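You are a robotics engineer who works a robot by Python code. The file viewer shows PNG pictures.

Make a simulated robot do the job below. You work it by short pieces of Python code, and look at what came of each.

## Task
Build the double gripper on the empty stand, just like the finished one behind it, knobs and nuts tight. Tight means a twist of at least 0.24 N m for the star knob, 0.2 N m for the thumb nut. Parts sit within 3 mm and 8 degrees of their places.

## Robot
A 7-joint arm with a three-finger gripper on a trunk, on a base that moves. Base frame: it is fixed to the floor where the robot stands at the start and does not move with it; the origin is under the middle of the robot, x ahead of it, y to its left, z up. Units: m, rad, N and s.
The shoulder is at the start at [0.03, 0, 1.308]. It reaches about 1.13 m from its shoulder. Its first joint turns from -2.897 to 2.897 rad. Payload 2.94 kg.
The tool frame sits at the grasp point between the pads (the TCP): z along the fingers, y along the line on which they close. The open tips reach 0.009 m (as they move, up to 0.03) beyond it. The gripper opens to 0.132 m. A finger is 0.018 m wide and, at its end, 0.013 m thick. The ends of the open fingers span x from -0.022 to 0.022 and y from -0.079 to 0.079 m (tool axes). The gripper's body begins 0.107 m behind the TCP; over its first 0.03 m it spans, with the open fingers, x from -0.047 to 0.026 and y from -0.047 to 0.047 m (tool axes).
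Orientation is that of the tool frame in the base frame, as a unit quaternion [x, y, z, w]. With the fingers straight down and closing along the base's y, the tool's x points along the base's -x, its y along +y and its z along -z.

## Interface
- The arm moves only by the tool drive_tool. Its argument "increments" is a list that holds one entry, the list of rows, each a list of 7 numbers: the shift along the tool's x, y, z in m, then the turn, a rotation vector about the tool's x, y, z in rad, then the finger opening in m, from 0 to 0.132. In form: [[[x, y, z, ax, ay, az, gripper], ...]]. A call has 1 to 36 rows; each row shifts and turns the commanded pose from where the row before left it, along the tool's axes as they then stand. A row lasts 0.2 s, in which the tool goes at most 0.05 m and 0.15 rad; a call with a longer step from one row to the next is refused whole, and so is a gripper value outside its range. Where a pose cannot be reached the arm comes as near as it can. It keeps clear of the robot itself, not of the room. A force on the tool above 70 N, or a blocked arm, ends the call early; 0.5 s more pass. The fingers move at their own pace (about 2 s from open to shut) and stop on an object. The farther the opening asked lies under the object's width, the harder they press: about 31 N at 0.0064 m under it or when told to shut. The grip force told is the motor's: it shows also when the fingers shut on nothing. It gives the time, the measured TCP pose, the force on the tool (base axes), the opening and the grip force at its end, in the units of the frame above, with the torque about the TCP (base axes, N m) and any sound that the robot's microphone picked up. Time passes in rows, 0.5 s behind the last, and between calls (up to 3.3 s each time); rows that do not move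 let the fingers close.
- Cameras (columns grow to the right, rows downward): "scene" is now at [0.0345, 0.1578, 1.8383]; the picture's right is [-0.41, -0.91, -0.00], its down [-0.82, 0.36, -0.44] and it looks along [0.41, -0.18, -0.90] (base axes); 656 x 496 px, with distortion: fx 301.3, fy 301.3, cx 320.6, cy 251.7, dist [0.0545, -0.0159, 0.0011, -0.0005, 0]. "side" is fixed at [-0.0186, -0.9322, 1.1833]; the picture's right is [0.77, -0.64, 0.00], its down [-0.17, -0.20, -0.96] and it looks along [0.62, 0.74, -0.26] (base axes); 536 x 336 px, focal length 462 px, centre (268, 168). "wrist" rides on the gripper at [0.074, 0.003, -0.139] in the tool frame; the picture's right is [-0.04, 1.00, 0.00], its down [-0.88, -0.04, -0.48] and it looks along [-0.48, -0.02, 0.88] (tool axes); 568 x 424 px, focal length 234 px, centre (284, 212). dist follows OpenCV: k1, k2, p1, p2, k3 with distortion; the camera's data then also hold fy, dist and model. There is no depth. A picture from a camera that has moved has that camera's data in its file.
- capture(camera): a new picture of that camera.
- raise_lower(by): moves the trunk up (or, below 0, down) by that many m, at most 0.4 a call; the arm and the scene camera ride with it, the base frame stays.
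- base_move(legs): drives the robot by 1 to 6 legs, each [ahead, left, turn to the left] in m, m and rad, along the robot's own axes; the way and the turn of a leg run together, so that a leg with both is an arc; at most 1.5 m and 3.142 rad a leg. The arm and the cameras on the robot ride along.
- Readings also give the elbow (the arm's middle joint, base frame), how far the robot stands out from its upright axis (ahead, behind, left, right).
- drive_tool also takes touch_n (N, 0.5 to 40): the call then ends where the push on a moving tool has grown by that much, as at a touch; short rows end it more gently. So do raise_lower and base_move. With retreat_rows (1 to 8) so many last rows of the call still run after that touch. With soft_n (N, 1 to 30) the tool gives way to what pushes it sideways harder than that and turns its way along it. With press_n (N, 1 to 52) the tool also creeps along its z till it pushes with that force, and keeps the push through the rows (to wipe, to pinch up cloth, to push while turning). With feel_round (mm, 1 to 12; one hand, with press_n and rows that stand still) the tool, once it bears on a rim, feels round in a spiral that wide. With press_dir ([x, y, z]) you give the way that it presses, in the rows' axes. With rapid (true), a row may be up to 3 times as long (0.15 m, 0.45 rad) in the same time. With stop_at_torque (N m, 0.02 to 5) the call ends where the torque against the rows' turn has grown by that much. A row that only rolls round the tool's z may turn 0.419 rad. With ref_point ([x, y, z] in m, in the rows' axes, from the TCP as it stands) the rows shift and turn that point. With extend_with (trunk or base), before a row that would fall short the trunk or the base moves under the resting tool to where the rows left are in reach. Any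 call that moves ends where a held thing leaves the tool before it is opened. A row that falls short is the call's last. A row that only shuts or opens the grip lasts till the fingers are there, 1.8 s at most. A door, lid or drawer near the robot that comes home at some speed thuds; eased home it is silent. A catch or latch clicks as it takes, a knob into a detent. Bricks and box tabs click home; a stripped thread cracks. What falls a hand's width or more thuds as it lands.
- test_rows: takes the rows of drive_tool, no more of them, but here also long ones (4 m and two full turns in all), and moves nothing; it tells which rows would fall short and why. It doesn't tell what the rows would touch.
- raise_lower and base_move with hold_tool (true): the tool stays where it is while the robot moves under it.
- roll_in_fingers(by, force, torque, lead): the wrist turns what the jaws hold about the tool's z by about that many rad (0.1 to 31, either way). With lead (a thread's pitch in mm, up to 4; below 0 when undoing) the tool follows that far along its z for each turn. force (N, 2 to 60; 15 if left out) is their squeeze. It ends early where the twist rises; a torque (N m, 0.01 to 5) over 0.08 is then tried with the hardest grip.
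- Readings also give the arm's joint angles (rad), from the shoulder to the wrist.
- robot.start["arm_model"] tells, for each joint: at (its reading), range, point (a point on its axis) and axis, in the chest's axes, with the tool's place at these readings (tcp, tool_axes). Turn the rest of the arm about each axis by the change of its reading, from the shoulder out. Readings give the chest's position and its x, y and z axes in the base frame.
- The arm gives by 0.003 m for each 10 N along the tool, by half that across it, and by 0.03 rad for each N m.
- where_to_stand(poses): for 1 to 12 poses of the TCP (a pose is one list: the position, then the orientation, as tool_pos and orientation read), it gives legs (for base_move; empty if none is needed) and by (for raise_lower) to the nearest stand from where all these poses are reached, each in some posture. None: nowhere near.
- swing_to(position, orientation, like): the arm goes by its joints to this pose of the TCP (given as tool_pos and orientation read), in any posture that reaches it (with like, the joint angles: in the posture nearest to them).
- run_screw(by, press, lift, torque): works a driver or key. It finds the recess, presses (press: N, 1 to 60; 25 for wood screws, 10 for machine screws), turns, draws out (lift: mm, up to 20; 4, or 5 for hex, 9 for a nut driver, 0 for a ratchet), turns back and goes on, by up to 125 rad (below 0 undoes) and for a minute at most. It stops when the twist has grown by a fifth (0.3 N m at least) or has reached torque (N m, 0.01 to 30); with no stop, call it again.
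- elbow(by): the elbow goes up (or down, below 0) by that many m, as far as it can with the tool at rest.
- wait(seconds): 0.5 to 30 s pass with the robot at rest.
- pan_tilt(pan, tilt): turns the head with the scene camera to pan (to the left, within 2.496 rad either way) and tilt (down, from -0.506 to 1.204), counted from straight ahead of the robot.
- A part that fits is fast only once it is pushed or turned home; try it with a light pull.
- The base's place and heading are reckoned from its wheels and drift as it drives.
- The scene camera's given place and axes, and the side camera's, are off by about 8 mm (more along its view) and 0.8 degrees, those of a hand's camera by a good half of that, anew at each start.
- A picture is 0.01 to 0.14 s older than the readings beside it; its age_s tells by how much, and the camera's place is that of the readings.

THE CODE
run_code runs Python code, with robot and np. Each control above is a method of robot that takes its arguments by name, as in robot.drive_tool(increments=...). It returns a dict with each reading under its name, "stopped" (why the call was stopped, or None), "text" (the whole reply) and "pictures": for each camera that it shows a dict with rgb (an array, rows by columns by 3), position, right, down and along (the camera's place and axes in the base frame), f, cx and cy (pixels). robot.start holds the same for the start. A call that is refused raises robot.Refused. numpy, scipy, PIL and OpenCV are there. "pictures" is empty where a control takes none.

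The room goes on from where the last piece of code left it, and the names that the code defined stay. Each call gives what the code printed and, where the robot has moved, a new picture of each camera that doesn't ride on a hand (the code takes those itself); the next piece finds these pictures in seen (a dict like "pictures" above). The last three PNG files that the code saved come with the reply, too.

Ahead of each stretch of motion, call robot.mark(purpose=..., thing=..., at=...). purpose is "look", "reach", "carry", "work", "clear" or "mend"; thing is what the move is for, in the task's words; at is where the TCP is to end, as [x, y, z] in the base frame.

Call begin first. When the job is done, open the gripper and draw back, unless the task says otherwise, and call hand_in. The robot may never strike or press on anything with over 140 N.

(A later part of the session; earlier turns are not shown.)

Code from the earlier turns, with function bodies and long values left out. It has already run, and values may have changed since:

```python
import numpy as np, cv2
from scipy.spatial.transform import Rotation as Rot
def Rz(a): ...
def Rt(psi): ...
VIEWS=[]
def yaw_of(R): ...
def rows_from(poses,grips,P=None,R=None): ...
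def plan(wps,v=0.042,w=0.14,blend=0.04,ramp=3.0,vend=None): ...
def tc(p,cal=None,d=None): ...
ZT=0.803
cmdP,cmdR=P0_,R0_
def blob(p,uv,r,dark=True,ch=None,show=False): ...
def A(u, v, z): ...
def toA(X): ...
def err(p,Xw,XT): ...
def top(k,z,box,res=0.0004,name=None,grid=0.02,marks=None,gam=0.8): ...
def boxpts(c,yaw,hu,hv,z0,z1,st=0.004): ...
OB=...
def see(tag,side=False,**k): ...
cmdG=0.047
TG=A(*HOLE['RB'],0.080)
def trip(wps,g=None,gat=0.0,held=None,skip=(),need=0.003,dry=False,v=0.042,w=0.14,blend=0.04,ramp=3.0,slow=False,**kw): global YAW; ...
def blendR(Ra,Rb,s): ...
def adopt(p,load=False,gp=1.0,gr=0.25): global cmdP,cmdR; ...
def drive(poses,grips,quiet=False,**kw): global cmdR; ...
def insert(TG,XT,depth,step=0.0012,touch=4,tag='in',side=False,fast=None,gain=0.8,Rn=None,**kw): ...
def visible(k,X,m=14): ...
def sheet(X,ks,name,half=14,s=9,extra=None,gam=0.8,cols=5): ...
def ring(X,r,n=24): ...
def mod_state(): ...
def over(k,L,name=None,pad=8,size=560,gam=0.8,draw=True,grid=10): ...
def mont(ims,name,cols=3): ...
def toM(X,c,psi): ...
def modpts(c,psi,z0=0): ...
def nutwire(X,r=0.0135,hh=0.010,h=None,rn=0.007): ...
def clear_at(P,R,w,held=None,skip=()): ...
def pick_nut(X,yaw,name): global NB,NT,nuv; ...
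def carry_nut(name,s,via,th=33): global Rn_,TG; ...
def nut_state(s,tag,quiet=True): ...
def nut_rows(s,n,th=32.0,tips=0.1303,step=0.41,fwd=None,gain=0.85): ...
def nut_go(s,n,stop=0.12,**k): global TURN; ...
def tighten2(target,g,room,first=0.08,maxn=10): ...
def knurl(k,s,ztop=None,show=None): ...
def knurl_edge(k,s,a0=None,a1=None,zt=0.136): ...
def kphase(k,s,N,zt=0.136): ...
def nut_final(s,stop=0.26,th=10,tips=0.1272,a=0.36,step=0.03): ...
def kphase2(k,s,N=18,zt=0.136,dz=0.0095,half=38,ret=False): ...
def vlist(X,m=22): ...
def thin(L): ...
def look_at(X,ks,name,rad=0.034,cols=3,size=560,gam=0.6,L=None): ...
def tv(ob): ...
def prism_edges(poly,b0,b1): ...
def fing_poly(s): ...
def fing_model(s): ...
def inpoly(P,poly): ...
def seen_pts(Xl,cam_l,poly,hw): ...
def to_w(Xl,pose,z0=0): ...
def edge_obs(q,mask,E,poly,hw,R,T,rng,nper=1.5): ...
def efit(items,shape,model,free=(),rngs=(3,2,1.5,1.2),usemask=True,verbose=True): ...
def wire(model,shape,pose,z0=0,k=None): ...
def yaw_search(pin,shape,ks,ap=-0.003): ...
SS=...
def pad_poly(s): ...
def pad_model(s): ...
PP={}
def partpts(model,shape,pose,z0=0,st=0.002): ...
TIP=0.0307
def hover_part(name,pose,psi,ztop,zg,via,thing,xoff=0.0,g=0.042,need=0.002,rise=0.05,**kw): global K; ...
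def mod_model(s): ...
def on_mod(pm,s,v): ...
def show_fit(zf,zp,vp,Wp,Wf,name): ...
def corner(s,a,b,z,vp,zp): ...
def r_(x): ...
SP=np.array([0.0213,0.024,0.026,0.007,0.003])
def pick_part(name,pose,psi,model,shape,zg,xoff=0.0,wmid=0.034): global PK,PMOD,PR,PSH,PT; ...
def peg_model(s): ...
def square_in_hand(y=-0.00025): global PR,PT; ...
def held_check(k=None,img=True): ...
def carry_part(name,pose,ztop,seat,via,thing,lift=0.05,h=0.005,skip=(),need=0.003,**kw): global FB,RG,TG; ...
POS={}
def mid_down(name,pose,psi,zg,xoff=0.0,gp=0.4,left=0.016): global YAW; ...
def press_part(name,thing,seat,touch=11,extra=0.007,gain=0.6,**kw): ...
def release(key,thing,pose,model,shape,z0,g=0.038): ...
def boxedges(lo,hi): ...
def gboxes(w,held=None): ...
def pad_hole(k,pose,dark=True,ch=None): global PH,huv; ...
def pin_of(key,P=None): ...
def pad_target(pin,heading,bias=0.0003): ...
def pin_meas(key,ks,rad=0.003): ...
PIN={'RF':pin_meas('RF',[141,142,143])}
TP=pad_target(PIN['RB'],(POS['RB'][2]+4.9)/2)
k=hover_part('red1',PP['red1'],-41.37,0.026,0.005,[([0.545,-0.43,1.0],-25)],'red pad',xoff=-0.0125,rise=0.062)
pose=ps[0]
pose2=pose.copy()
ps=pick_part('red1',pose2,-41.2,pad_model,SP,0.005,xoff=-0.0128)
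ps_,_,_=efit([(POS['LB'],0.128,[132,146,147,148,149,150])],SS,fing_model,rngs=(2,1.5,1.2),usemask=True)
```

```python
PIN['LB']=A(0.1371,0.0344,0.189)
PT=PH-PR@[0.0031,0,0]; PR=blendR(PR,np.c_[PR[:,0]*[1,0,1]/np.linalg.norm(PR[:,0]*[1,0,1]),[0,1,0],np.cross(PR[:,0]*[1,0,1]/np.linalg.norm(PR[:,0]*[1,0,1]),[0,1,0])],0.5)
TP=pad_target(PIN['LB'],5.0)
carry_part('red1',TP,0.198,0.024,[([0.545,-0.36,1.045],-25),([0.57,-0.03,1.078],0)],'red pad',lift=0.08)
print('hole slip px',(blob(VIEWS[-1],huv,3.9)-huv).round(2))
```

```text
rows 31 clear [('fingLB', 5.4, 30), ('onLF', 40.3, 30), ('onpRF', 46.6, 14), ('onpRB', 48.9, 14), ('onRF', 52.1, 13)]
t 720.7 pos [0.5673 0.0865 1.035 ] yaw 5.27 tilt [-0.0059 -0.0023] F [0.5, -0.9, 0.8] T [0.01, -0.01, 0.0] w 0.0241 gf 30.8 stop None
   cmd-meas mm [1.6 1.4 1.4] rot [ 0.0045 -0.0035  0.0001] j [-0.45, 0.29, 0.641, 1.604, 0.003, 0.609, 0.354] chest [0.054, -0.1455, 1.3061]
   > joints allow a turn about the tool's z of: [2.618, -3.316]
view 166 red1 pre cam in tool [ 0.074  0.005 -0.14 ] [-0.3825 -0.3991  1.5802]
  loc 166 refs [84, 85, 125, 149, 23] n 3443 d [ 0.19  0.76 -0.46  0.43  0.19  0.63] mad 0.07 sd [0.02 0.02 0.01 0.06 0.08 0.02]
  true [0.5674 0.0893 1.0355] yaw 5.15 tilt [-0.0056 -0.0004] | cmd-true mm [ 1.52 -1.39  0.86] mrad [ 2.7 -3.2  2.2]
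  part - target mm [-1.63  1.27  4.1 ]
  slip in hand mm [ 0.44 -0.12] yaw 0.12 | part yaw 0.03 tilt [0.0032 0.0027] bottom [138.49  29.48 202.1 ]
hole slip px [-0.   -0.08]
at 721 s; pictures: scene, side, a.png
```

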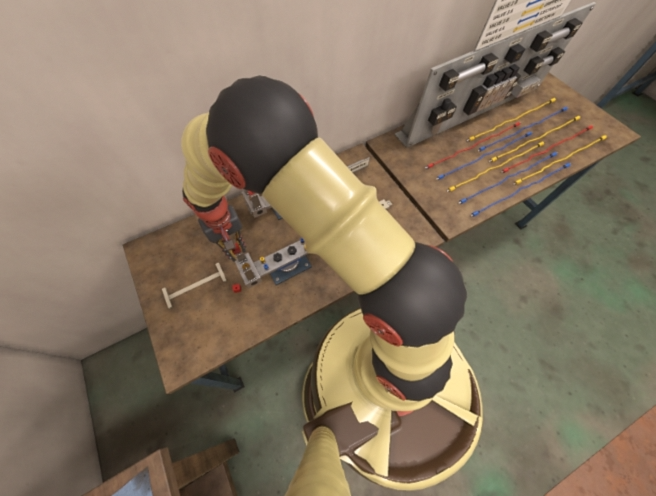

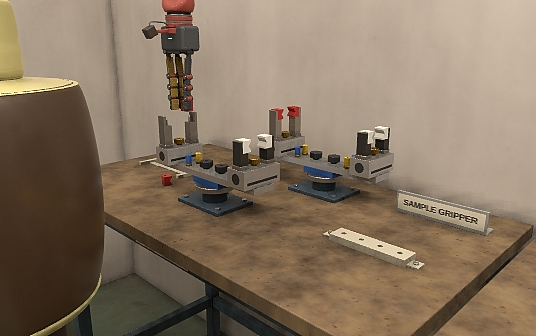

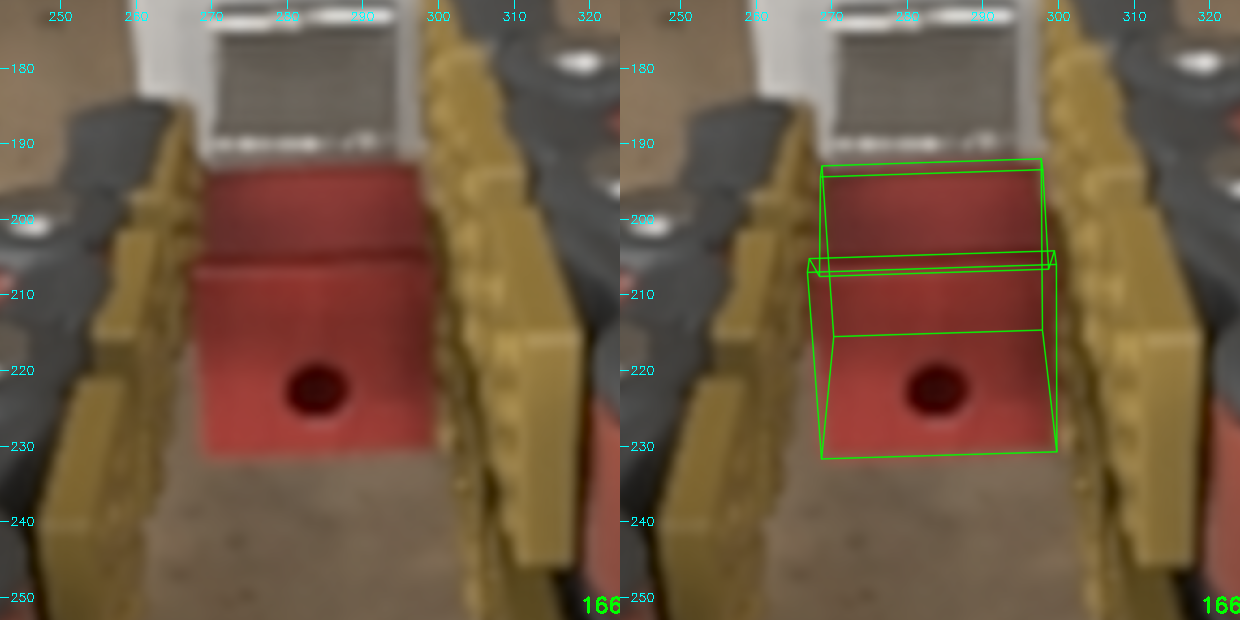

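```python
p,e=insert(TG,PT,0.0025,step=0.0013,touch=3,tag='red1 by plate',gain=0.55); held_check(); print('hole slip px',(blob(VIEWS[-1],huv,3.9)-huv).round(2))
```

```text
t 722.2 pos [0.5674 0.087  1.0285] yaw 5.16 tilt [-0.006  -0.0003] F [-0.4, -0.1, -0.2] T [0.02, 0.02, 0.0] w 0.0241 gf 30.2 stop None
   cmd-meas mm [0.9 1.6 0.1] rot [ 0.0019 -0.0028  0.0016] j [-0.447, 0.3, 0.646, 1.6, 0.003, 0.595, 0.353] chest [0.054, -0.1454, 1.3061]
   > joints allow a turn about the tool's z of: [2.618, -3.316]
view 167 red1 by plate cam in tool [ 0.0743  0.003  -0.1395] [-0.3814 -0.4007  1.5771]
  loc 167 refs [84, 166, 85, 125, 23] n 3816 d [ 0.65  1.09 -0.98  0.59 -0.03  0.39] mad 0.07 sd [0.02 0.02 0.01 0.05 0.07 0.02]
  true [0.568  0.0879 1.0281] yaw 5.17 tilt [-0.0048 -0.0006] | cmd-true mm [0.35 0.69 0.58] mrad [ 2.2 -1.6  1.4]
  part - target mm [-1.06 -0.13 -3.37]
  slip in hand mm [ 0.33 -0.12] yaw 0.40 | part yaw 0.05 tilt [0.0024 0.0029] bottom [137.05  29.93 194.63]
hole slip px [-0.01 -0.09]
at 722 s; pictures: scene, side, a.png
```

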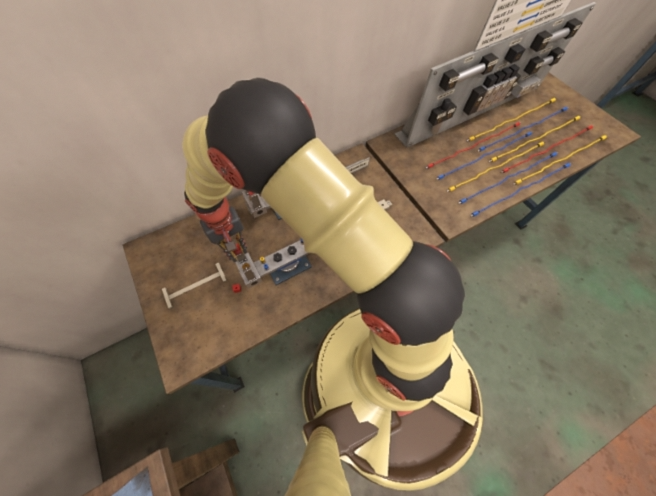

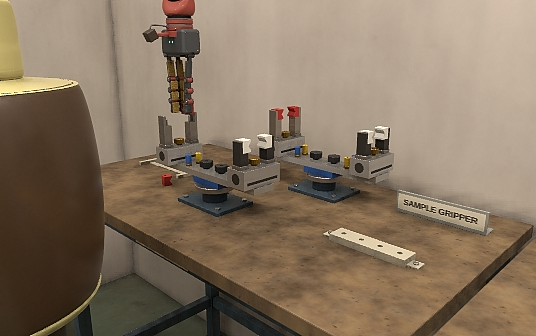

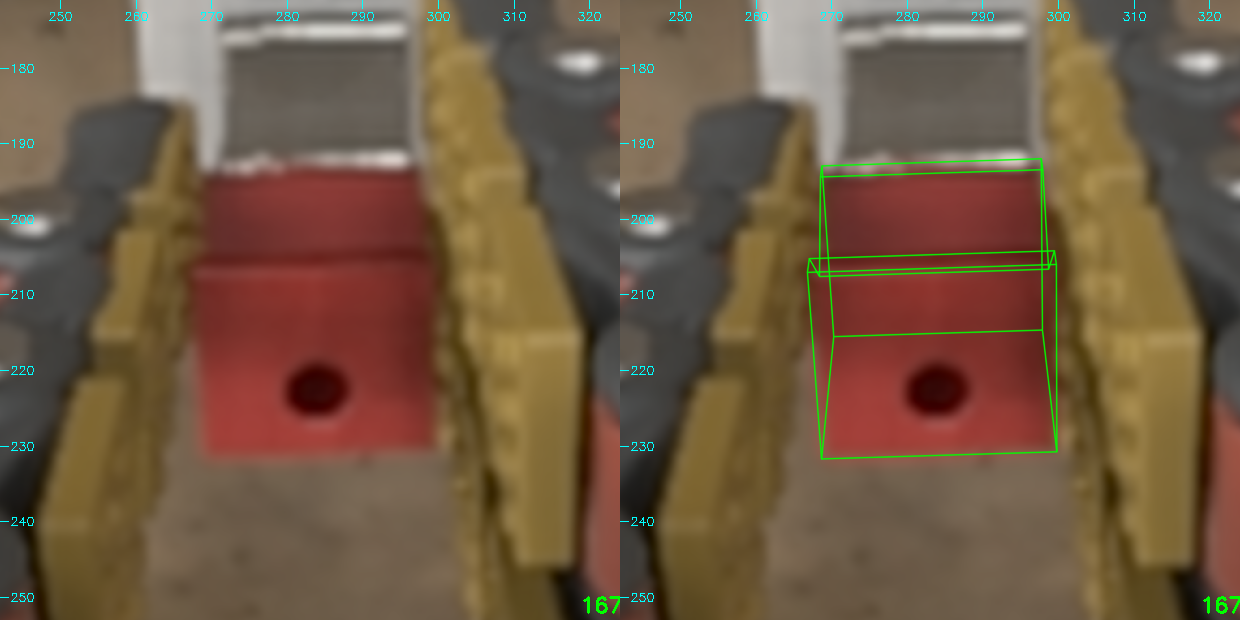

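```python
e=press_part('red1','red pad',0.024,touch=6,extra=0.005,gain=0.85,soft_n=1.0); print('hole slip px',(blob(VIEWS[-1],huv,3.9)-huv).round(2))
```

```text
t 726.8 pos [0.5698 0.0866 1.0066] yaw 5.27 tilt [-0.0079 -0.0024] F [-0.4, -0.3, 0.1] T [0.04, 0.02, 0.01] w 0.0241 gf 30.8 stop stopped in row 21: the force on the tool changed by as much as was asked; the commanded pose now lies on the row's line, as far along as the tool got
   cmd-meas mm [-0.9  1.4 -4.5] rot [ 0.0034 -0.0043 -0.0008] j [-0.447, 0.337, 0.658, 1.581, 0.003, 0.567, 0.353] chest [0.0541, -0.1454, 1.3061]
   > joints allow a turn about the tool's z of: [2.618, -3.316]
   > stopped in row 21: the force on the tool changed by as much as was asked; the commanded pose now lies on the row's line, as far along as the tool got
view 168 red1 in cam in tool [ 0.073   0.0053 -0.1396] [-0.3832 -0.3999  1.5798]
  loc 168 refs [85, 84, 167, 125, 166] n 4636 d [-0.76 -0.3   0.3  -0.12  0.31  0.52] mad 0.06 sd [0.02 0.01 0.01 0.04 0.06 0.02]
  true [0.57   0.0887 1.0076] yaw 5.16 tilt [-0.0068 -0.0012] | cmd-true mm [-0.21 -2.07 -1.02] mrad [ 1.5 -2.3  1.4]
  part - target mm [  0.93   0.66 -23.83]
  slip in hand mm [0.44 0.48] yaw 0.57 | part yaw 0.04 tilt [0.0044 0.0034] bottom [137.67  31.98 174.17]
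  sound []
hole slip px [ 0.01 -0.09]
at 727 s; pictures: scene, side, a.png
```

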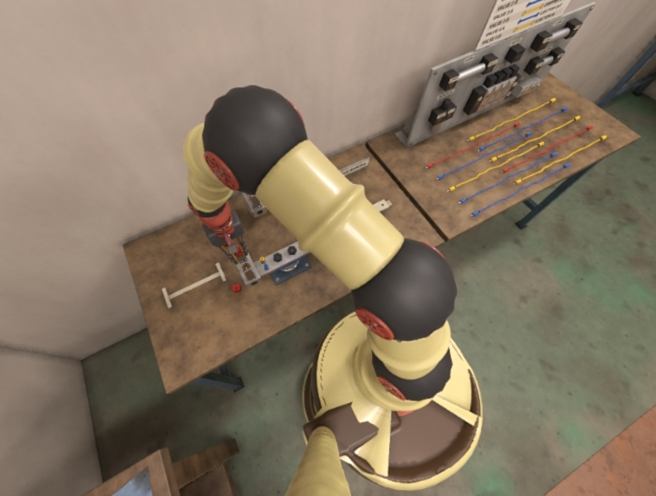

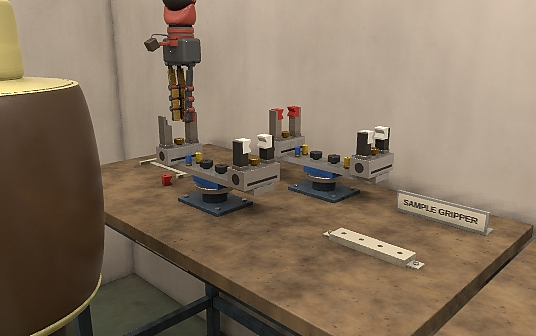

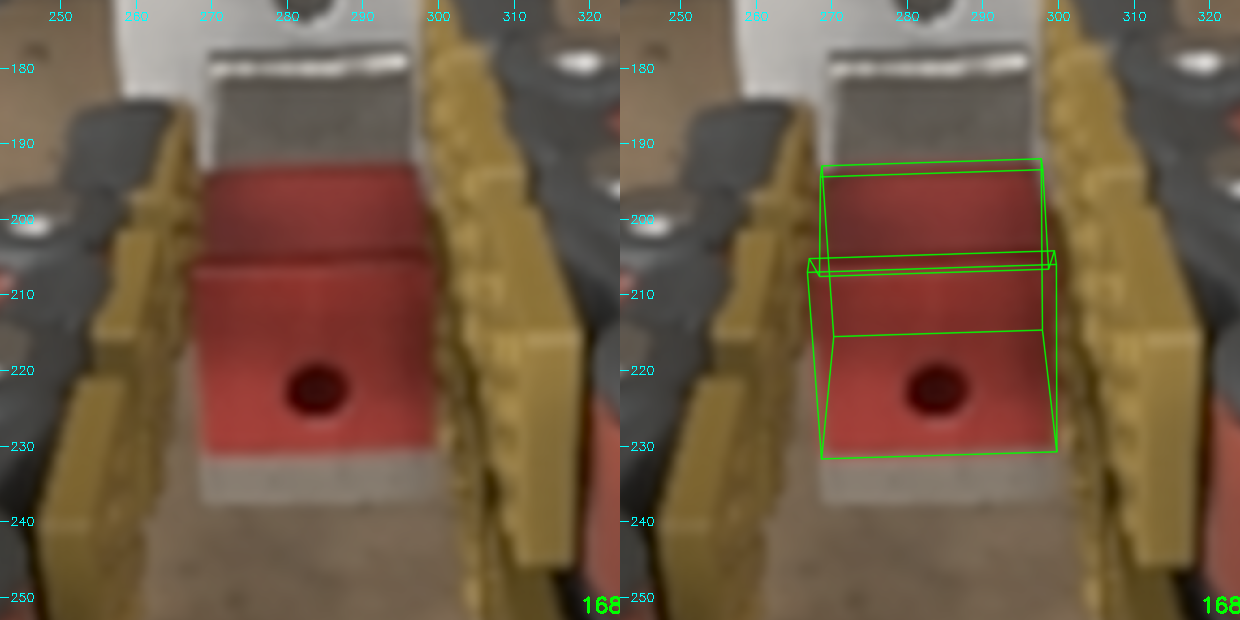

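```python
release('pLB','red pad',TP,pad_model,SP,0.174)
ks=[k for k in range(119,len(VIEWS)) if visible(k,np.r_[PP['red2'][:2],ZT+0.026],15) is not None]; print(ks)
ps_,_,_=efit([(PP['red2'],0,[22,35,119,120,121])],SP,pad_model); R2=ps_[0]
def Rlean(psi,lam): return Rt(psi)@Rot.from_rotvec([0,-np.radians(lam),0]).as_matrix()
for lam in(0,4,6,8,10,12):
    R=Rlean(R2[2]+90-360,lam); P=np.r_[R2[:2],ZT+0.0195]-R@[0,0,TIP]
    print(lam,(R[:,2]).round(2),clear_at(P,R,0.036,skip=('red2',)),clear_at(P+[0,0,0.02],R,0.036,skip=('red2',))[:1])
print([ (k,OB[k].min(0).round(3),OB[k].max(0).round(3)) for k in OB if 'H' in k]); print(list(OB))
```

```text
view 169 pLB released cam in tool [ 0.075   0.0046 -0.1387] [-0.3812 -0.3992  1.5777]
  loc 169 refs [85, 84, 168, 167, 132] n 4699 d [ 0.95 -0.4  -0.57  0.58 -1.03 -1.57] mad 0.06 sd [0.01 0.01 0.01 0.04 0.06 0.02]
  true [0.5692 0.0882 1.0067] yaw 5.16 tilt [-0.0069 -0.0019] | cmd-true mm [0.86 0.48 0.85] mrad [ 0.  -1.1  0. ]
  n 123 mad 0.24 shape [21.3 24.  26.   7.   3. ] poses [[0.58037, 0.08898, 4.67]]
  placed [137.34  31.13] off [ 0.11  0.26 -0.33]
[119, 120, 121, 124, 125, 126, 127, 128, 129, 130, 131, 132, 133, 136, 137, 138, 151, 153, 154, 155, 156, 157, 160, 161, 162, 163, 166, 167, 168, 169]
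  n 378 mad 0.17 shape [21.3 24.  26.   7.   3. ] poses [[0.54321, 0.15065, 169.91]]
0 [ 0.  0. -1.] [('fingLB', 0.0), ('onpLB', 0.0), ('beam', 1.7)] [('onpLB', 0.0)]
4 [-0.01 -0.07 -1.  ] [('beam', 4.5), ('onpLB', 5.4), ('fingLB', 6.0)] [('beam', 3.1)]
6 [-0.02 -0.1  -0.99] [('beam', 5.9), ('onpLB', 10.5), ('fingLB', 11.0)] [('beam', 3.9)]
8 [-0.02 -0.14 -0.99] [('beam', 7.4), ('modLon', 13.5), ('onpLB', 15.5)] [('beam', 4.7)]
10 [-0.03 -0.17 -0.98] [('beam', 8.8), ('modLon', 15.3), ('onpLB', 20.4)] [('beam', 5.4)]
12 [-0.04 -0.2  -0.98] [('beam', 10.2), ('modLon', 17.1), ('onpLB', 25.3)] [('beam', 6.1)]
[]
['beam', 'stand', 'flange', 'red2', 'strip', 'sample', 'sampleL', 'sampleR', 'knobR', 'knobL', 'fRB', 'fLB', 'fLF', 'fRF', 'modRon', 'modLon', 'nutRon', 'nutLon', 'fingLB', 'onRF', 'onRB', 'onLF', 'onpRF', 'onpRB', 'onpLB']
at 728 s; pictures: scene, side, b.png
```

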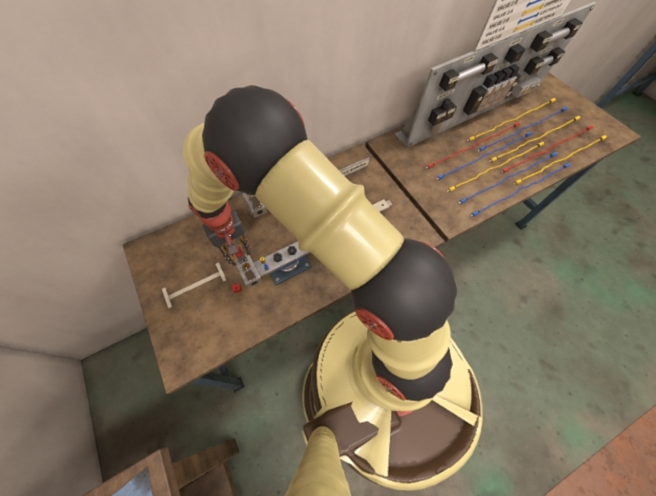

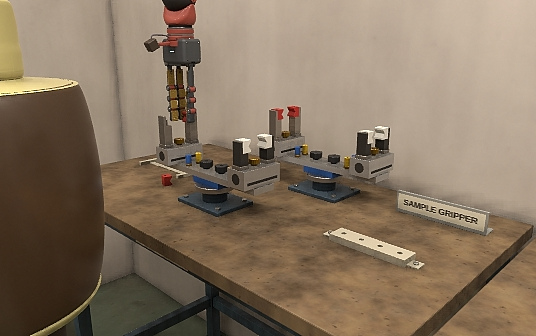

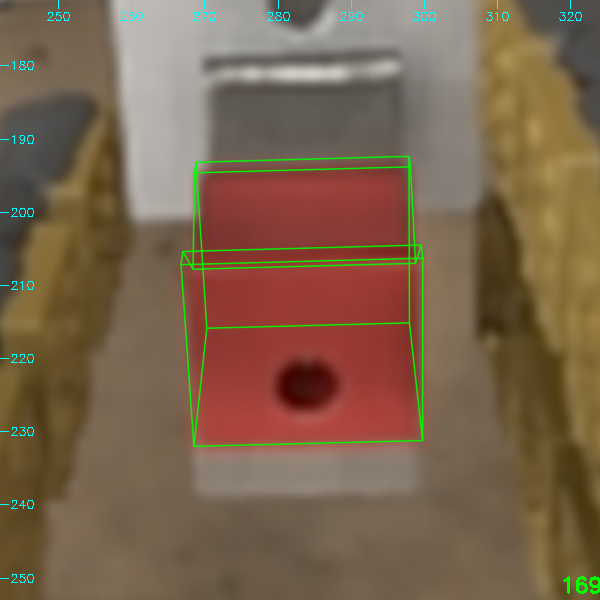

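```python
ims=[top(k,ZT+0.008,(0.48,0.70,0.09,0.31),0.0004,marks=[to_w(np.array([[a*0.037,b*0.025,0] for a,b in((1,1),(1,-1),(-1,-1),(-1,1),(1,1))]),R2)]) for k in(80,121,169)]
mont(ims,'a.png')
look_at(np.array([0.60,0.20,ZT+0.005]),[80,121,169],'b.png',rad=0.06,gam=0.9)
```

```text
at 728 s; pictures: a.png, b.png
```

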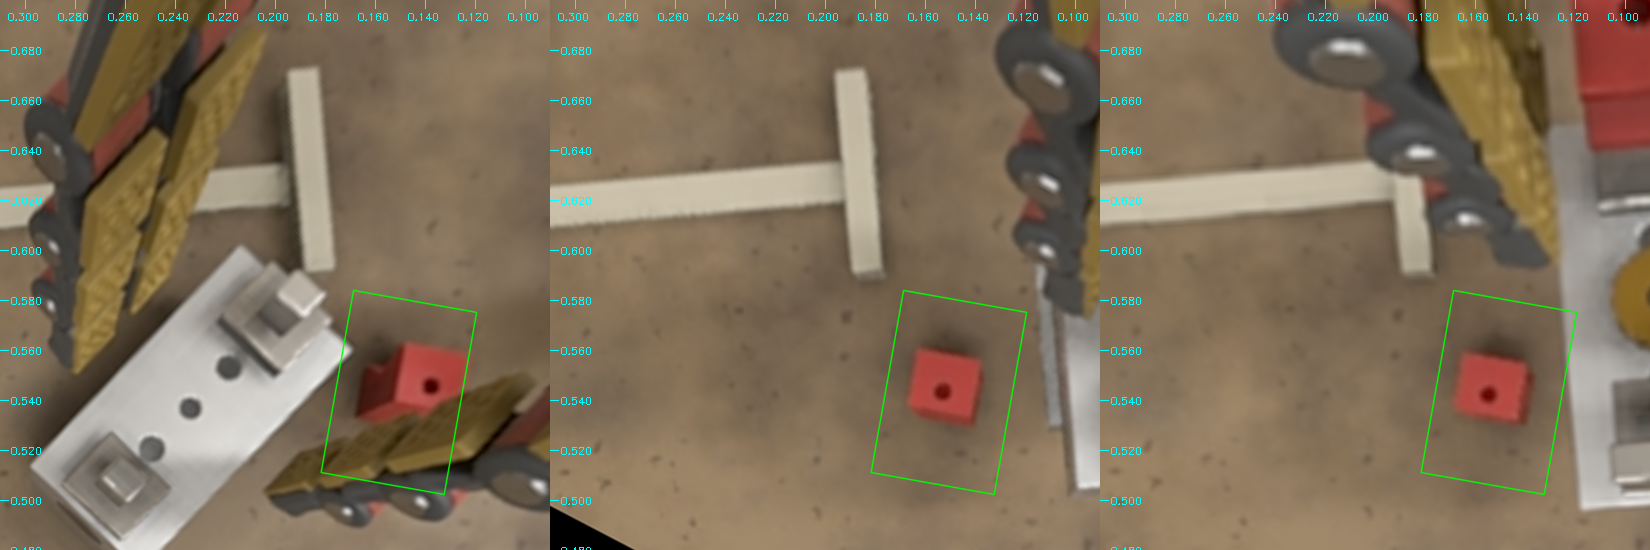

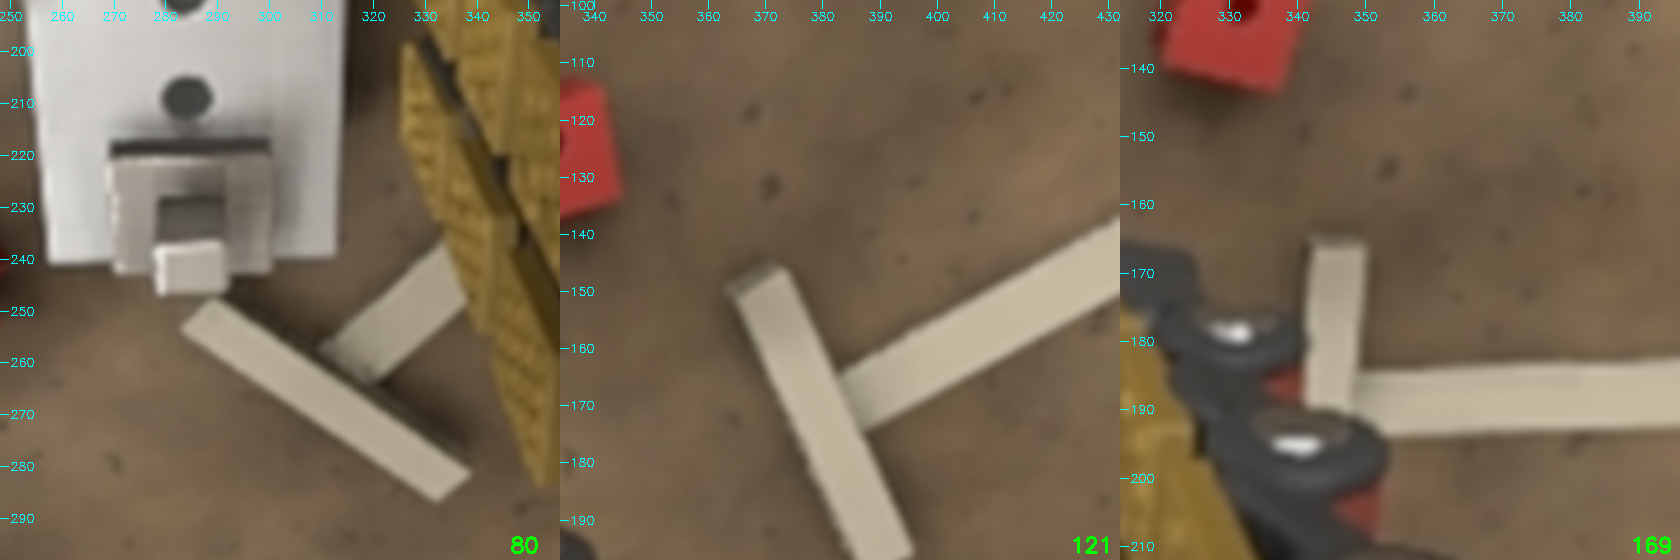

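```python
OB['H']=np.vstack([boxpts((0.632,0.185),4.5,0.006,0.041,0,0.009),boxpts((0.62,0.28),4.5,0.095,0.008,0,0.005)])
PSI2=R2[2]+90-360; RL=Rlean(PSI2,8); XO=-0.003
def grip2(pose): return np.r_[pose[:2],ZT+0.0195]-Rt(PSI2)@[XO,0,0]-RL@[0,0,TIP]
K=grip2(R2); H_=K-RL[:,2]*0.017
robot.mark(purpose='reach',thing='red pad',at=K.tolist())
wps=[(cmdP+[0,0,0.055],cmdR),([0.553,0.19,1.045],Rlean(-75,5)),(H_+[0.004,0.026,0.075],RL),(H_,RL)]
poses,_=plan(wps,blend=0.03,v=0.036,ramp=4.0); print(robot.test_rows(increments=[rows_from(poses,[0.036]*len(poses))])['text'])
trip(wps,g=0.036,blend=0.03,v=0.036,ramp=4.0,dry=True)
for i,(P_,R_) in enumerate(poses): print(i,P_.round(3),round(yaw_of(R_),1),clear_at(P_,R_,0.038)[:2])
```

```text
every row is in reach
  rows 21 clear [('onpLB', 5.5, 2), ('fingLB', 7.0, 0), ('beam', 10.3, 20), ('red2', 11.2, 20), ('modLon', 16.3, 20)]
0 [0.569 0.088 1.011] 5.2 [('onpLB', 6.8), ('fingLB', 8.0)]
1 [0.569 0.088 1.023] 5.2 [('onpLB', 6.8), ('fingLB', 8.0)]
2 [0.569 0.089 1.044] 4.2 [('onpLB', 15.6), ('fingLB', 19.1)]
3 [0.568 0.098 1.055] -2.3 [('onpLB', 25.5), ('fingLB', 31.6)]
4 [0.566 0.107 1.058] -10.0 [('onpLB', 28.1), ('fingLB', 36.4)]
5 [0.565 0.117 1.057] -17.7 [('onpLB', 27.6), ('fingLB', 37.8)]
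6 [0.563 0.127 1.055] -25.4 [('onpLB', 26.9), ('fingLB', 39.4)]
7 [0.561 0.137 1.054] -33.1 [('onpLB', 29.3), ('fingLB', 43.5)]
8 [0.56  0.147 1.052] -40.8 [('onpLB', 35.2), ('onLF', 48.8)]
9 [0.558 0.156 1.051] -48.5 [('onpLB', 44.0), ('onLF', 53.3)]
10 [0.557 0.166 1.049] -56.2 [('onpLB', 54.2), ('onLF', 57.9)]
11 [0.555 0.175 1.045] -63.9 [('onpLB', 62.6), ('fingLB', 64.0)]
12 [0.554 0.183 1.038] -71.6 [('onpLB', 65.3), ('fingLB', 66.6)]
13 [0.552 0.188 1.024] -79.3 [('onpLB', 66.6), ('fingLB', 67.8)]
14 [0.551 0.188 0.995] -87.0 [('onpLB', 62.1), ('fingLB', 62.6)]
15 [0.55  0.187 0.962] -94.7 [('modLon', 46.7), ('fingLB', 57.0)]
16 [0.548 0.181 0.928] -99.5 [('modLon', 34.5), ('beam', 39.0)]
17 [0.547 0.172 0.9  ] -100.1 [('beam', 23.0), ('modLon', 25.5)]
18 [0.546 0.166 0.881] -100.1 [('beam', 15.0), ('modLon', 19.3)]
19 [0.545 0.162 0.869] -100.1 [('beam', 11.1), ('red2', 15.1)]
20 [0.545 0.16  0.865] -100.1 [('beam', 10.3), ('red2', 11.8)]
at 728 s; pictures: scene, side
```

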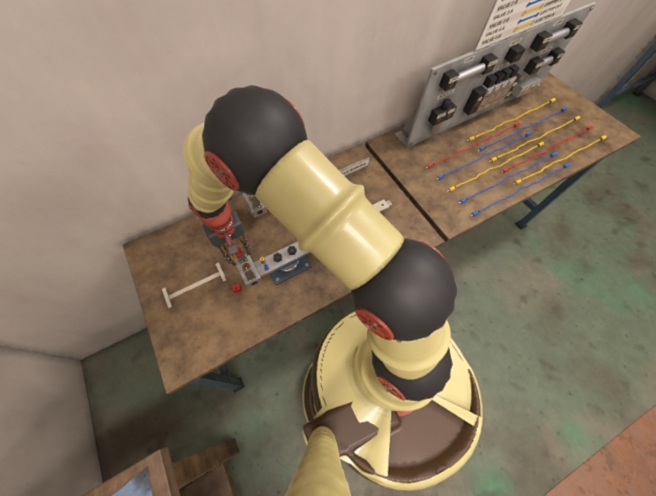

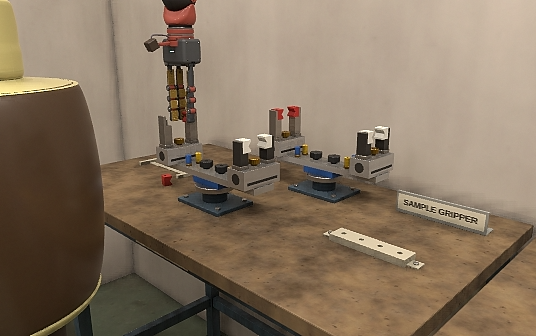

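```python
wps[0]=(cmdP+[0,0,0.062],cmdR); wps[1]=([0.553,0.19,1.05],Rlean(-75,5))
trip(wps,blend=0.03,v=0.034,ramp=4.0,need=0.004)
p=see('over red2'); k=len(VIEWS)-1
ps,_,_=efit([(R2,0,[k])],SP,pad_model); print((ps[0]-R2)*[1e3,1e3,1]); pose=ps[0]; print(clear_at(tc(p)['P'],tc(p)['R'],0.038))
over(k,wire(pad_model,SP,pose),'a.png',size=700,pad=35)
```

```text
rows 21 clear [('onpLB', 6.7, 2), ('fingLB', 8.0, 1), ('beam', 10.3, 20), ('red2', 11.8, 20), ('modLon', 16.1, 20)]
t 732.4 pos [0.545  0.161  0.8659] yaw -100.18 tilt [-0.0276 -0.135 ] F [0.5, -0.2, -0.7] T [0.01, -0.02, 0.0] w 0.038 gf 0.1 stop None
   cmd-meas mm [-0.1 -0.9 -1. ] rot [-0.002  -0.003   0.0016] j [-0.63, 0.654, 0.71, 1.328, -0.18, 0.548, 2.538] chest [0.0537, -0.1442, 1.3076]
   > joints allow a turn about the tool's z of: [0.349, -5.585]
view 170 over red2 cam in tool [ 0.0733  0.0044 -0.1382] [-0.383  -0.3992  1.5797]
  loc 170 refs [80, 29, 85, 122, 27] n 1026 d [-0.26  1.5   0.34  0.32 -1.02  0.1 ] mad 0.08 sd [0.03 0.02 0.02 0.17 0.14 0.08]
  true [0.546  0.1613 0.8657] yaw -100.29 tilt [-0.0252 -0.1358] | cmd-true mm [-1.05 -1.16 -0.75] mrad [-1.1 -0.4  3.4]
  n 84 mad 0.16 shape [21.3 24.  26.   7.   3. ] poses [[0.54324, 0.15006, 169.55]]
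[ 0.02614873 -0.59479679 -0.35484319]
[('beam', 11.4), ('red2', 12.0), ('modLon', 17.0)]
at 732 s; pictures: scene, side, a.png
```

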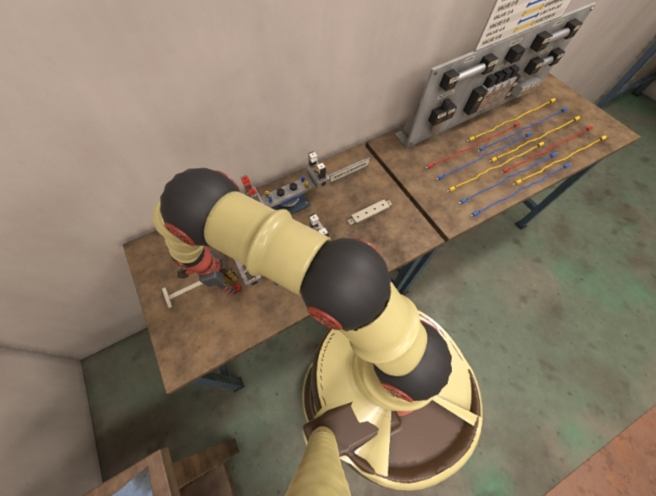

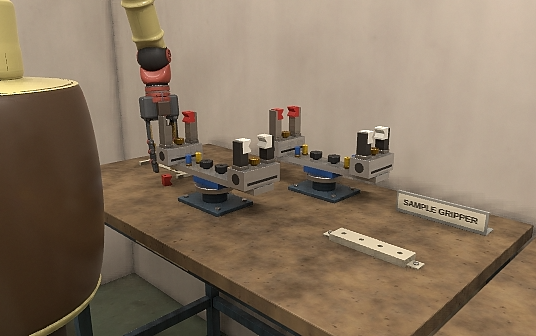

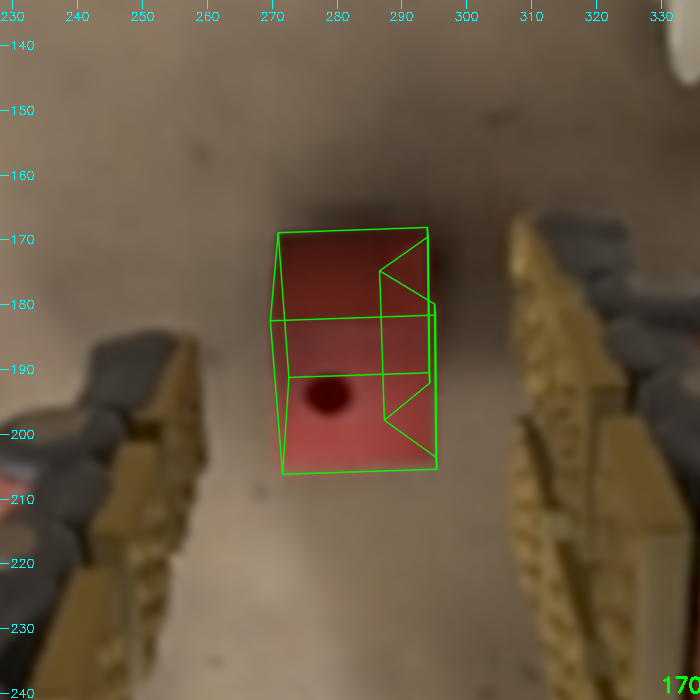

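```python
adopt(VIEWS[-1],gp=0.7); pose=(pose+R2)/2; K=grip2(pose)
a,y=plan([(K,cmdR)],v=0.005,ramp=1.5); drive(a,[0.038]*(len(a)-2)+[0.030]*2); YAW=y
p=see('at red2'); q=tc(p); X=(np.r_[pose[:2],ZT+0.026]-q['P'])@q['R']; print('pad top centre in tool',(X*1e3).round(2),'tips at',(q['P']+q['R']@[0,0,TIP])[2]-ZT)
over(len(VIEWS)-1,wire(pad_model,SP,pose),'a.png',size=700,pad=25)
```

```text
t 733.7 pos [0.5453 0.1574 0.8474] yaw -100.18 tilt [-0.0276 -0.135 ] F [0.1, 0.7, 0.2] T [-0.01, -0.02, -0.02] w 0.03 gf 0.0 stop None
   cmd-meas mm [-0.8  0.1  0.7] rot [-0.0018 -0.0029  0.0007] j [-0.625, 0.688, 0.717, 1.311, -0.188, 0.529, 2.539] chest [0.0539, -0.1441, 1.3076]
   > joints allow a turn about the tool's z of: [0.349, -5.585]
view 171 at red2 cam in tool [ 0.0744  0.004  -0.1385] [-0.3837 -0.3997  1.5771]
  loc 171 refs [170, 29, 80, 122, 85] n 1468 d [-0.73  0.47  0.78 -0.51 -0.47 -1.74] mad 0.07 sd [0.02 0.01 0.01 0.13 0.11 0.06]
  true [0.5457 0.1577 0.8478] yaw -100.26 tilt [-0.0267 -0.1375] | cmd-true mm [-1.18 -0.21  0.29] mrad [ 0.8 -1.8  2.1]
pad top centre in tool [-4.31 -1.06 24.46] tips at 0.01921646538631927
at 734 s; pictures: scene, side, a.png
```

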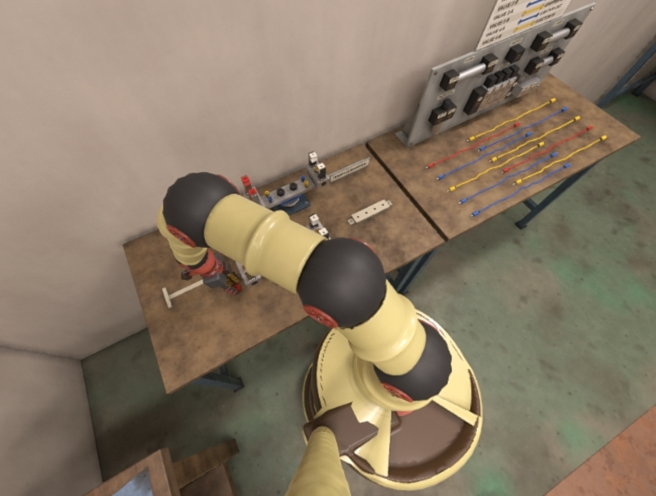

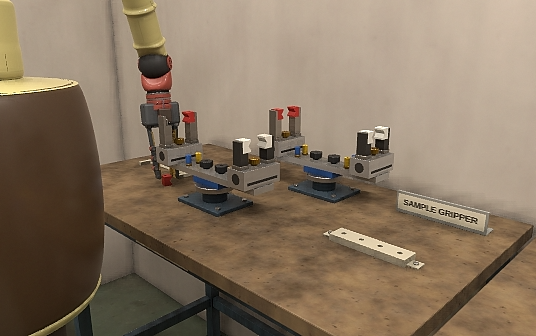

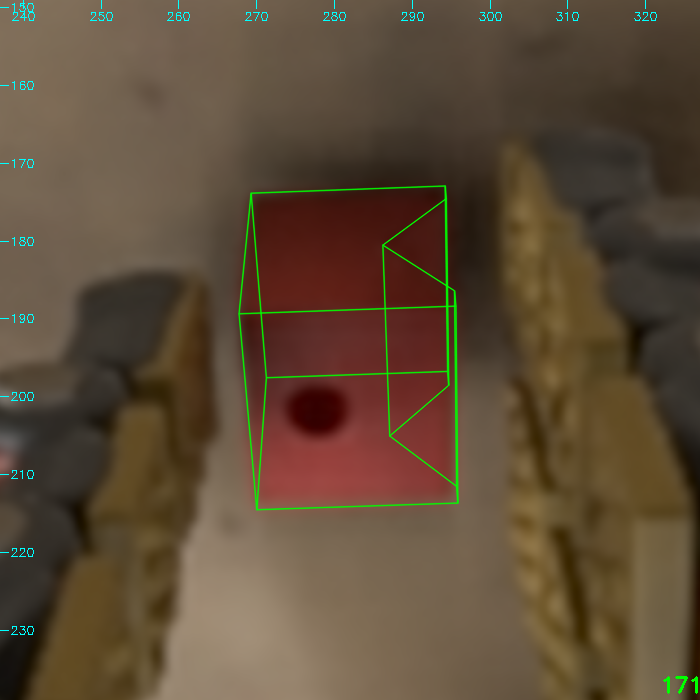

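```python
adopt(VIEWS[-1]); P_=cmdP+cmdR@[-0.0008,-0.0006,0]
drive([(P_,cmdR),(P_,cmdR)],[0.030,0.008])
p=see('red2 gripped'); k=len(VIEWS)-1; q=tc(p)
ps,_,_=efit([(pose,0,[k])],SP,pad_model,rngs=(2.5,1.5,1.2),usemask=False); ps=ps[0]
PT=(np.r_[ps[:2],ZT]-q['P'])@q['R']; PR=q['R'].T@Rz(np.radians(ps[2])); PK=k; PMOD=pad_model; PSH=SP
print('moved',((ps-pose)*[1e3,1e3,1]).round(2),'in hand',(PT*1e3).round(2)); print(PR.round(3)); pad_hole(k,ps)
mont([over(k,wire(pad_model,SP,ps),pad=12,size=620,draw=d,gam=0.6) for d in(False,True)],'a.png',2)
```

```text
t 734.8 pos [0.5442 0.1562 0.848 ] yaw -100.15 tilt [-0.0194 -0.1385] F [0.5, 0.0, 0.5] T [-0.02, -0.01, 0.0] w 0.0216 gf 31.2 stop None
   cmd-meas mm [ 0.7  0.9 -0.1] rot [ 0.0016  0.0057 -0.0004] j [-0.628, 0.682, 0.723, 1.312, -0.204, 0.525, 2.559] chest [0.0538, -0.1441, 1.3076]
   > joints allow a turn about the tool's z of: [0.349, -5.585]
view 172 red2 gripped cam in tool [ 0.0744  0.0045 -0.1393] [-0.3819 -0.4004  1.5786]
  loc 172 refs [171, 170, 29, 81, 122] n 1827 d [-0.62  1.09 -0.19 -1.72 -0.52 -0.72] mad 0.06 sd [0.02 0.01 0.01 0.12 0.1  0.06]
  true [0.545  0.1573 0.8482] yaw -100.28 tilt [-0.0194 -0.1412] | cmd-true mm [-0.06 -0.3  -0.3 ] mrad [4.4 6.1 1.8]
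  n 89 mad 0.16 shape [21.3 24.  26.   7.   3. ] poses [[0.5438, 0.15007, 169.48]]
moved [ 0.58 -0.29 -0.25] in hand [-0.18 -0.2  50.57]
[[ 0.003 -0.99  -0.142]
 [-1.    -0.004  0.006]
 [-0.007  0.142 -0.99 ]]
   blob [279.13 200.85   3.62   0.2   -0.03] mad 0.06
  in hand mm [-3.43 -3.5  24.75] uv [279.13 200.85]
  hole - centre in pad frame [ 3.47 -0.44  0.  ]
at 735 s; pictures: scene, side, a.png
```

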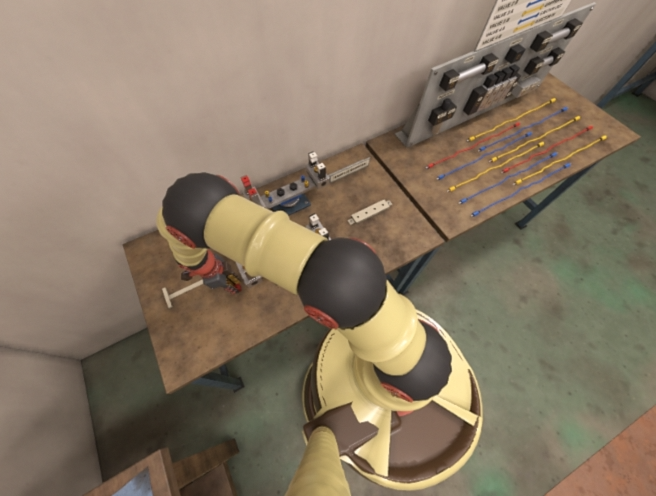

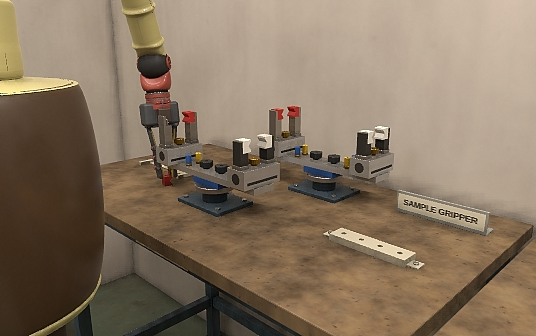

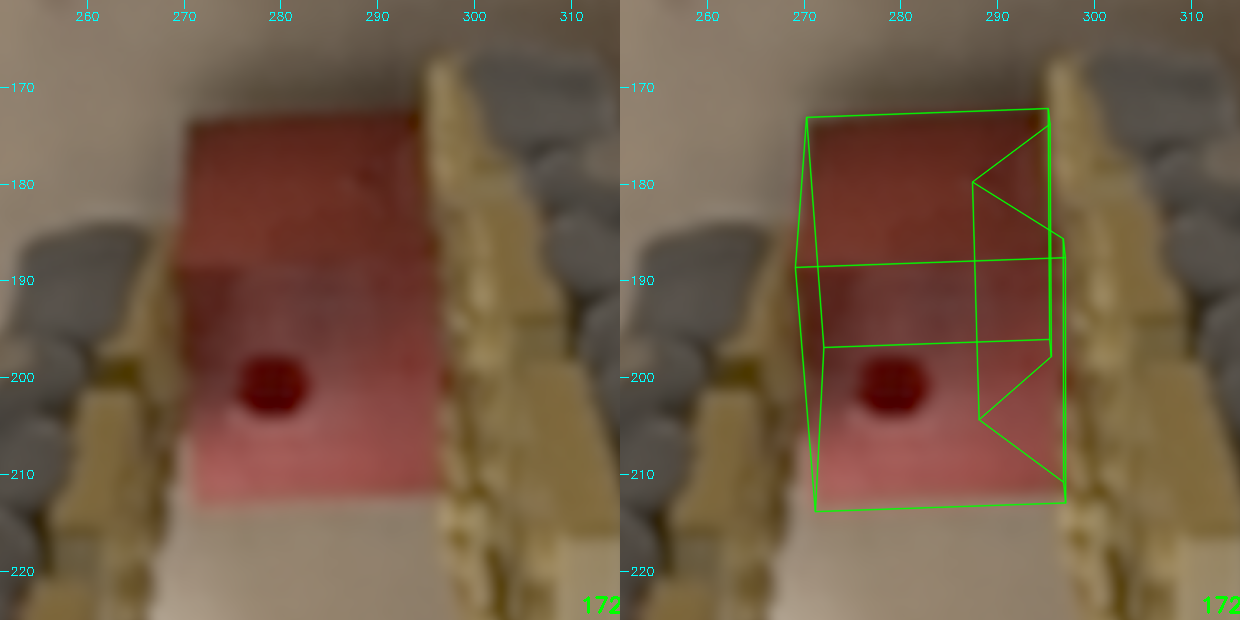

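```python
ks=[k for k in range(150,170) if visible(k,pin_of('LF'),12) is not None]; print(ks)
ps_,_,_=efit([(POS['LF'],0.128,[150,166,167,168,169])],SS,fing_model,rngs=(2,1.5,1.2),usemask=True); POS['LF']=ps_[0]; print((toA(np.r_[ps_[0][:2],ZT])*1e3).round(2))
PIN['LF']=(2*pin_meas('LF',[166,167,168,169])+pin_of('LF'))/3; print(toA(PIN['LF'])*1e3)
sheet(pin_of('LF'),[150,166,167,168,169],'b.png',half=22,s=7,extra=wire(fing_model,SS,POS['LF'],0.128)+[ring(np.r_[PIN['LF'][:2],ZT+0.1885],0.003)],gam=0.7)
PT=(PT+2*(PH-PR@[0.0031,0,0]))/3
TP=pad_target(PIN['LF'],(POS['LF'][2]+184.84)/2,bias=0.0004)
adopt(VIEWS[-1],True,gp=0.6); OB.pop('red2'); FB=PT
TG=np.r_[TP[:2],ZT+0.198]; RG=Rz(np.radians(TP[2]))@PR.T; T=TG+[0,0,0.005]-RG@PT
E=pad_model(SP)[0].reshape(-1,3)@PR.T+PT; HB=(tuple(E.min(0)),tuple(E.max(0)))
wps=[(cmdP+[0.002,0.012,0.05],cmdR),([0.538,0.175,1.0],Rlean(-95,8)),([0.53,0.15,1.085],Rlean(-89,8)),(T+[0,0,0.035],RG),(T,RG)]
poses,_=plan(wps,blend=0.035,v=0.034,ramp=4.0); print(robot.test_rows(increments=[rows_from(poses,[cmdG]*len(poses))])['text'])
trip(wps,held=HB,blend=0.035,v=0.034,slow=True,ramp=4.0,dry=True)
```

```text
[150, 166, 167, 168, 169]
  n 508 mad 0.33 shape [22.01 23.26  7.19 45.05 69.48] poses [[0.51201, 0.08312, 184.73]]
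[137.28 -37.48   0.  ]
LF pin [[137.17, -32.96], [137.18, -33.41], [137.16, -33.18], [137.33, -33.25]] model [137.27 -33.38]
[137.23109017 -33.25885408 188.53333333]
every row is in reach
  rows 20 clear [('onLF', 2.2, 19), ('beam', 11.6, 0), ('modLon', 17.7, 0), ('onpLB', 17.9, 0), ('fingLB', 18.4, 0)]
at 735 s; pictures: scene, side, b.png
```

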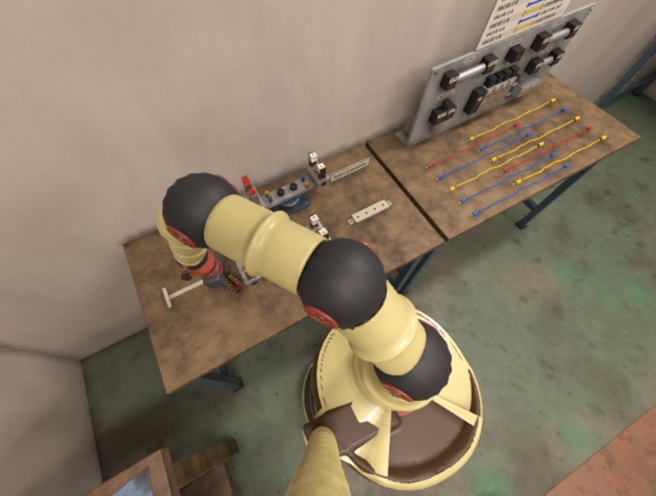

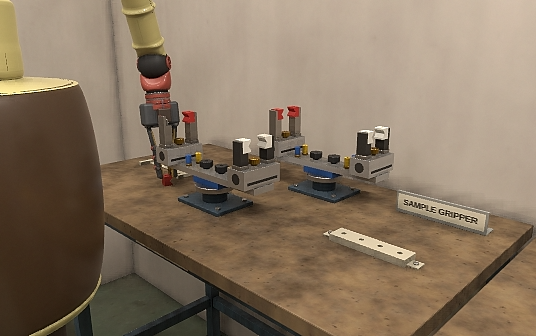

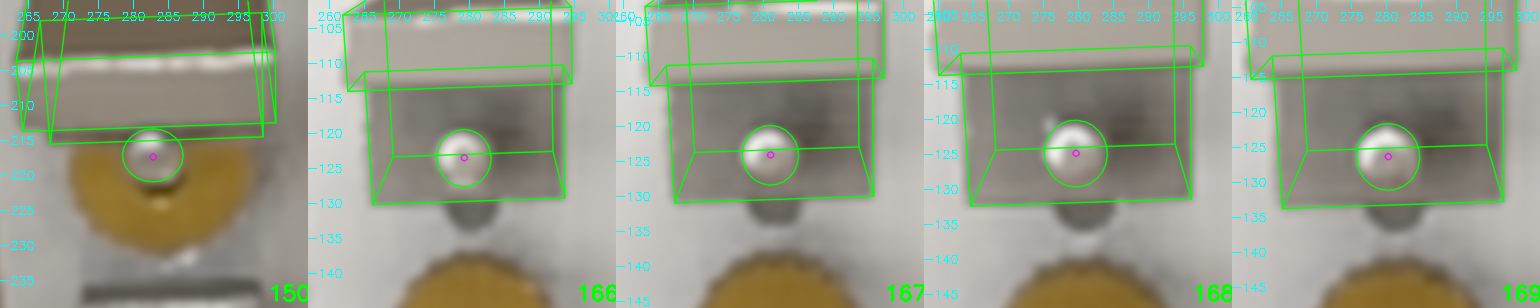

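```python
robot.mark(purpose='carry',thing='red pad',at=(T-[0,0,0.022]).tolist())
trip(wps,held=HB,blend=0.035,v=0.034,slow=True,ramp=4.0,need=0.002)
p=see('red2 pre'); err(p,TG,PT); held_check(); print('hole slip px',(blob(VIEWS[-1],huv,3.7)-huv).round(2))
```

```text
rows 20 clear [('onLF', 2.2, 19), ('beam', 11.6, 0), ('modLon', 17.7, 0), ('onpLB', 17.9, 0), ('fingLB', 18.4, 0)]
t 739.0 pos [0.5167 0.0879 1.0509] yaw -85.01 tilt [ 0.0203 -0.1431] F [0.2, 0.3, 0.2] T [0.01, 0.02, -0.03] w 0.0216 gf 30.6 stop None
   cmd-meas mm [2.5 2.9 0.3] rot [0.0019 0.0018 0.0007] j [-0.565, 0.19, 0.688, 1.672, -0.216, 0.66, 2.227] chest [0.0534, -0.1452, 1.3067]
   > joints allow a turn about the tool's z of: [0.698, -5.236]
view 173 red2 pre cam in tool [ 0.0742  0.0025 -0.1388] [-0.3834 -0.3985  1.5787]
  loc 173 refs [172, 35, 133, 29, 170] n 1888 d [ 0.4   0.84  0.17 -0.12 -0.09 -0.63] mad 0.08 sd [0.04 0.05 0.03 0.16 0.14 0.05]
  true [0.5168 0.0887 1.051 ] yaw -85.09 tilt [ 0.0223 -0.1439] | cmd-true mm [2.41 2.05 0.24] mrad [2.6 4.  2.1]
  part - target mm [-2.22 -2.18  4.78]
  slip in hand mm [ 0.43 -0.12] yaw -0.09 | part yaw -0.18 tilt [-0.004   0.0026] bottom [135.24 -32.15 202.78]
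hole slip px [-0.01  0.07]
at 739 s; pictures: scene, side, a.png
```

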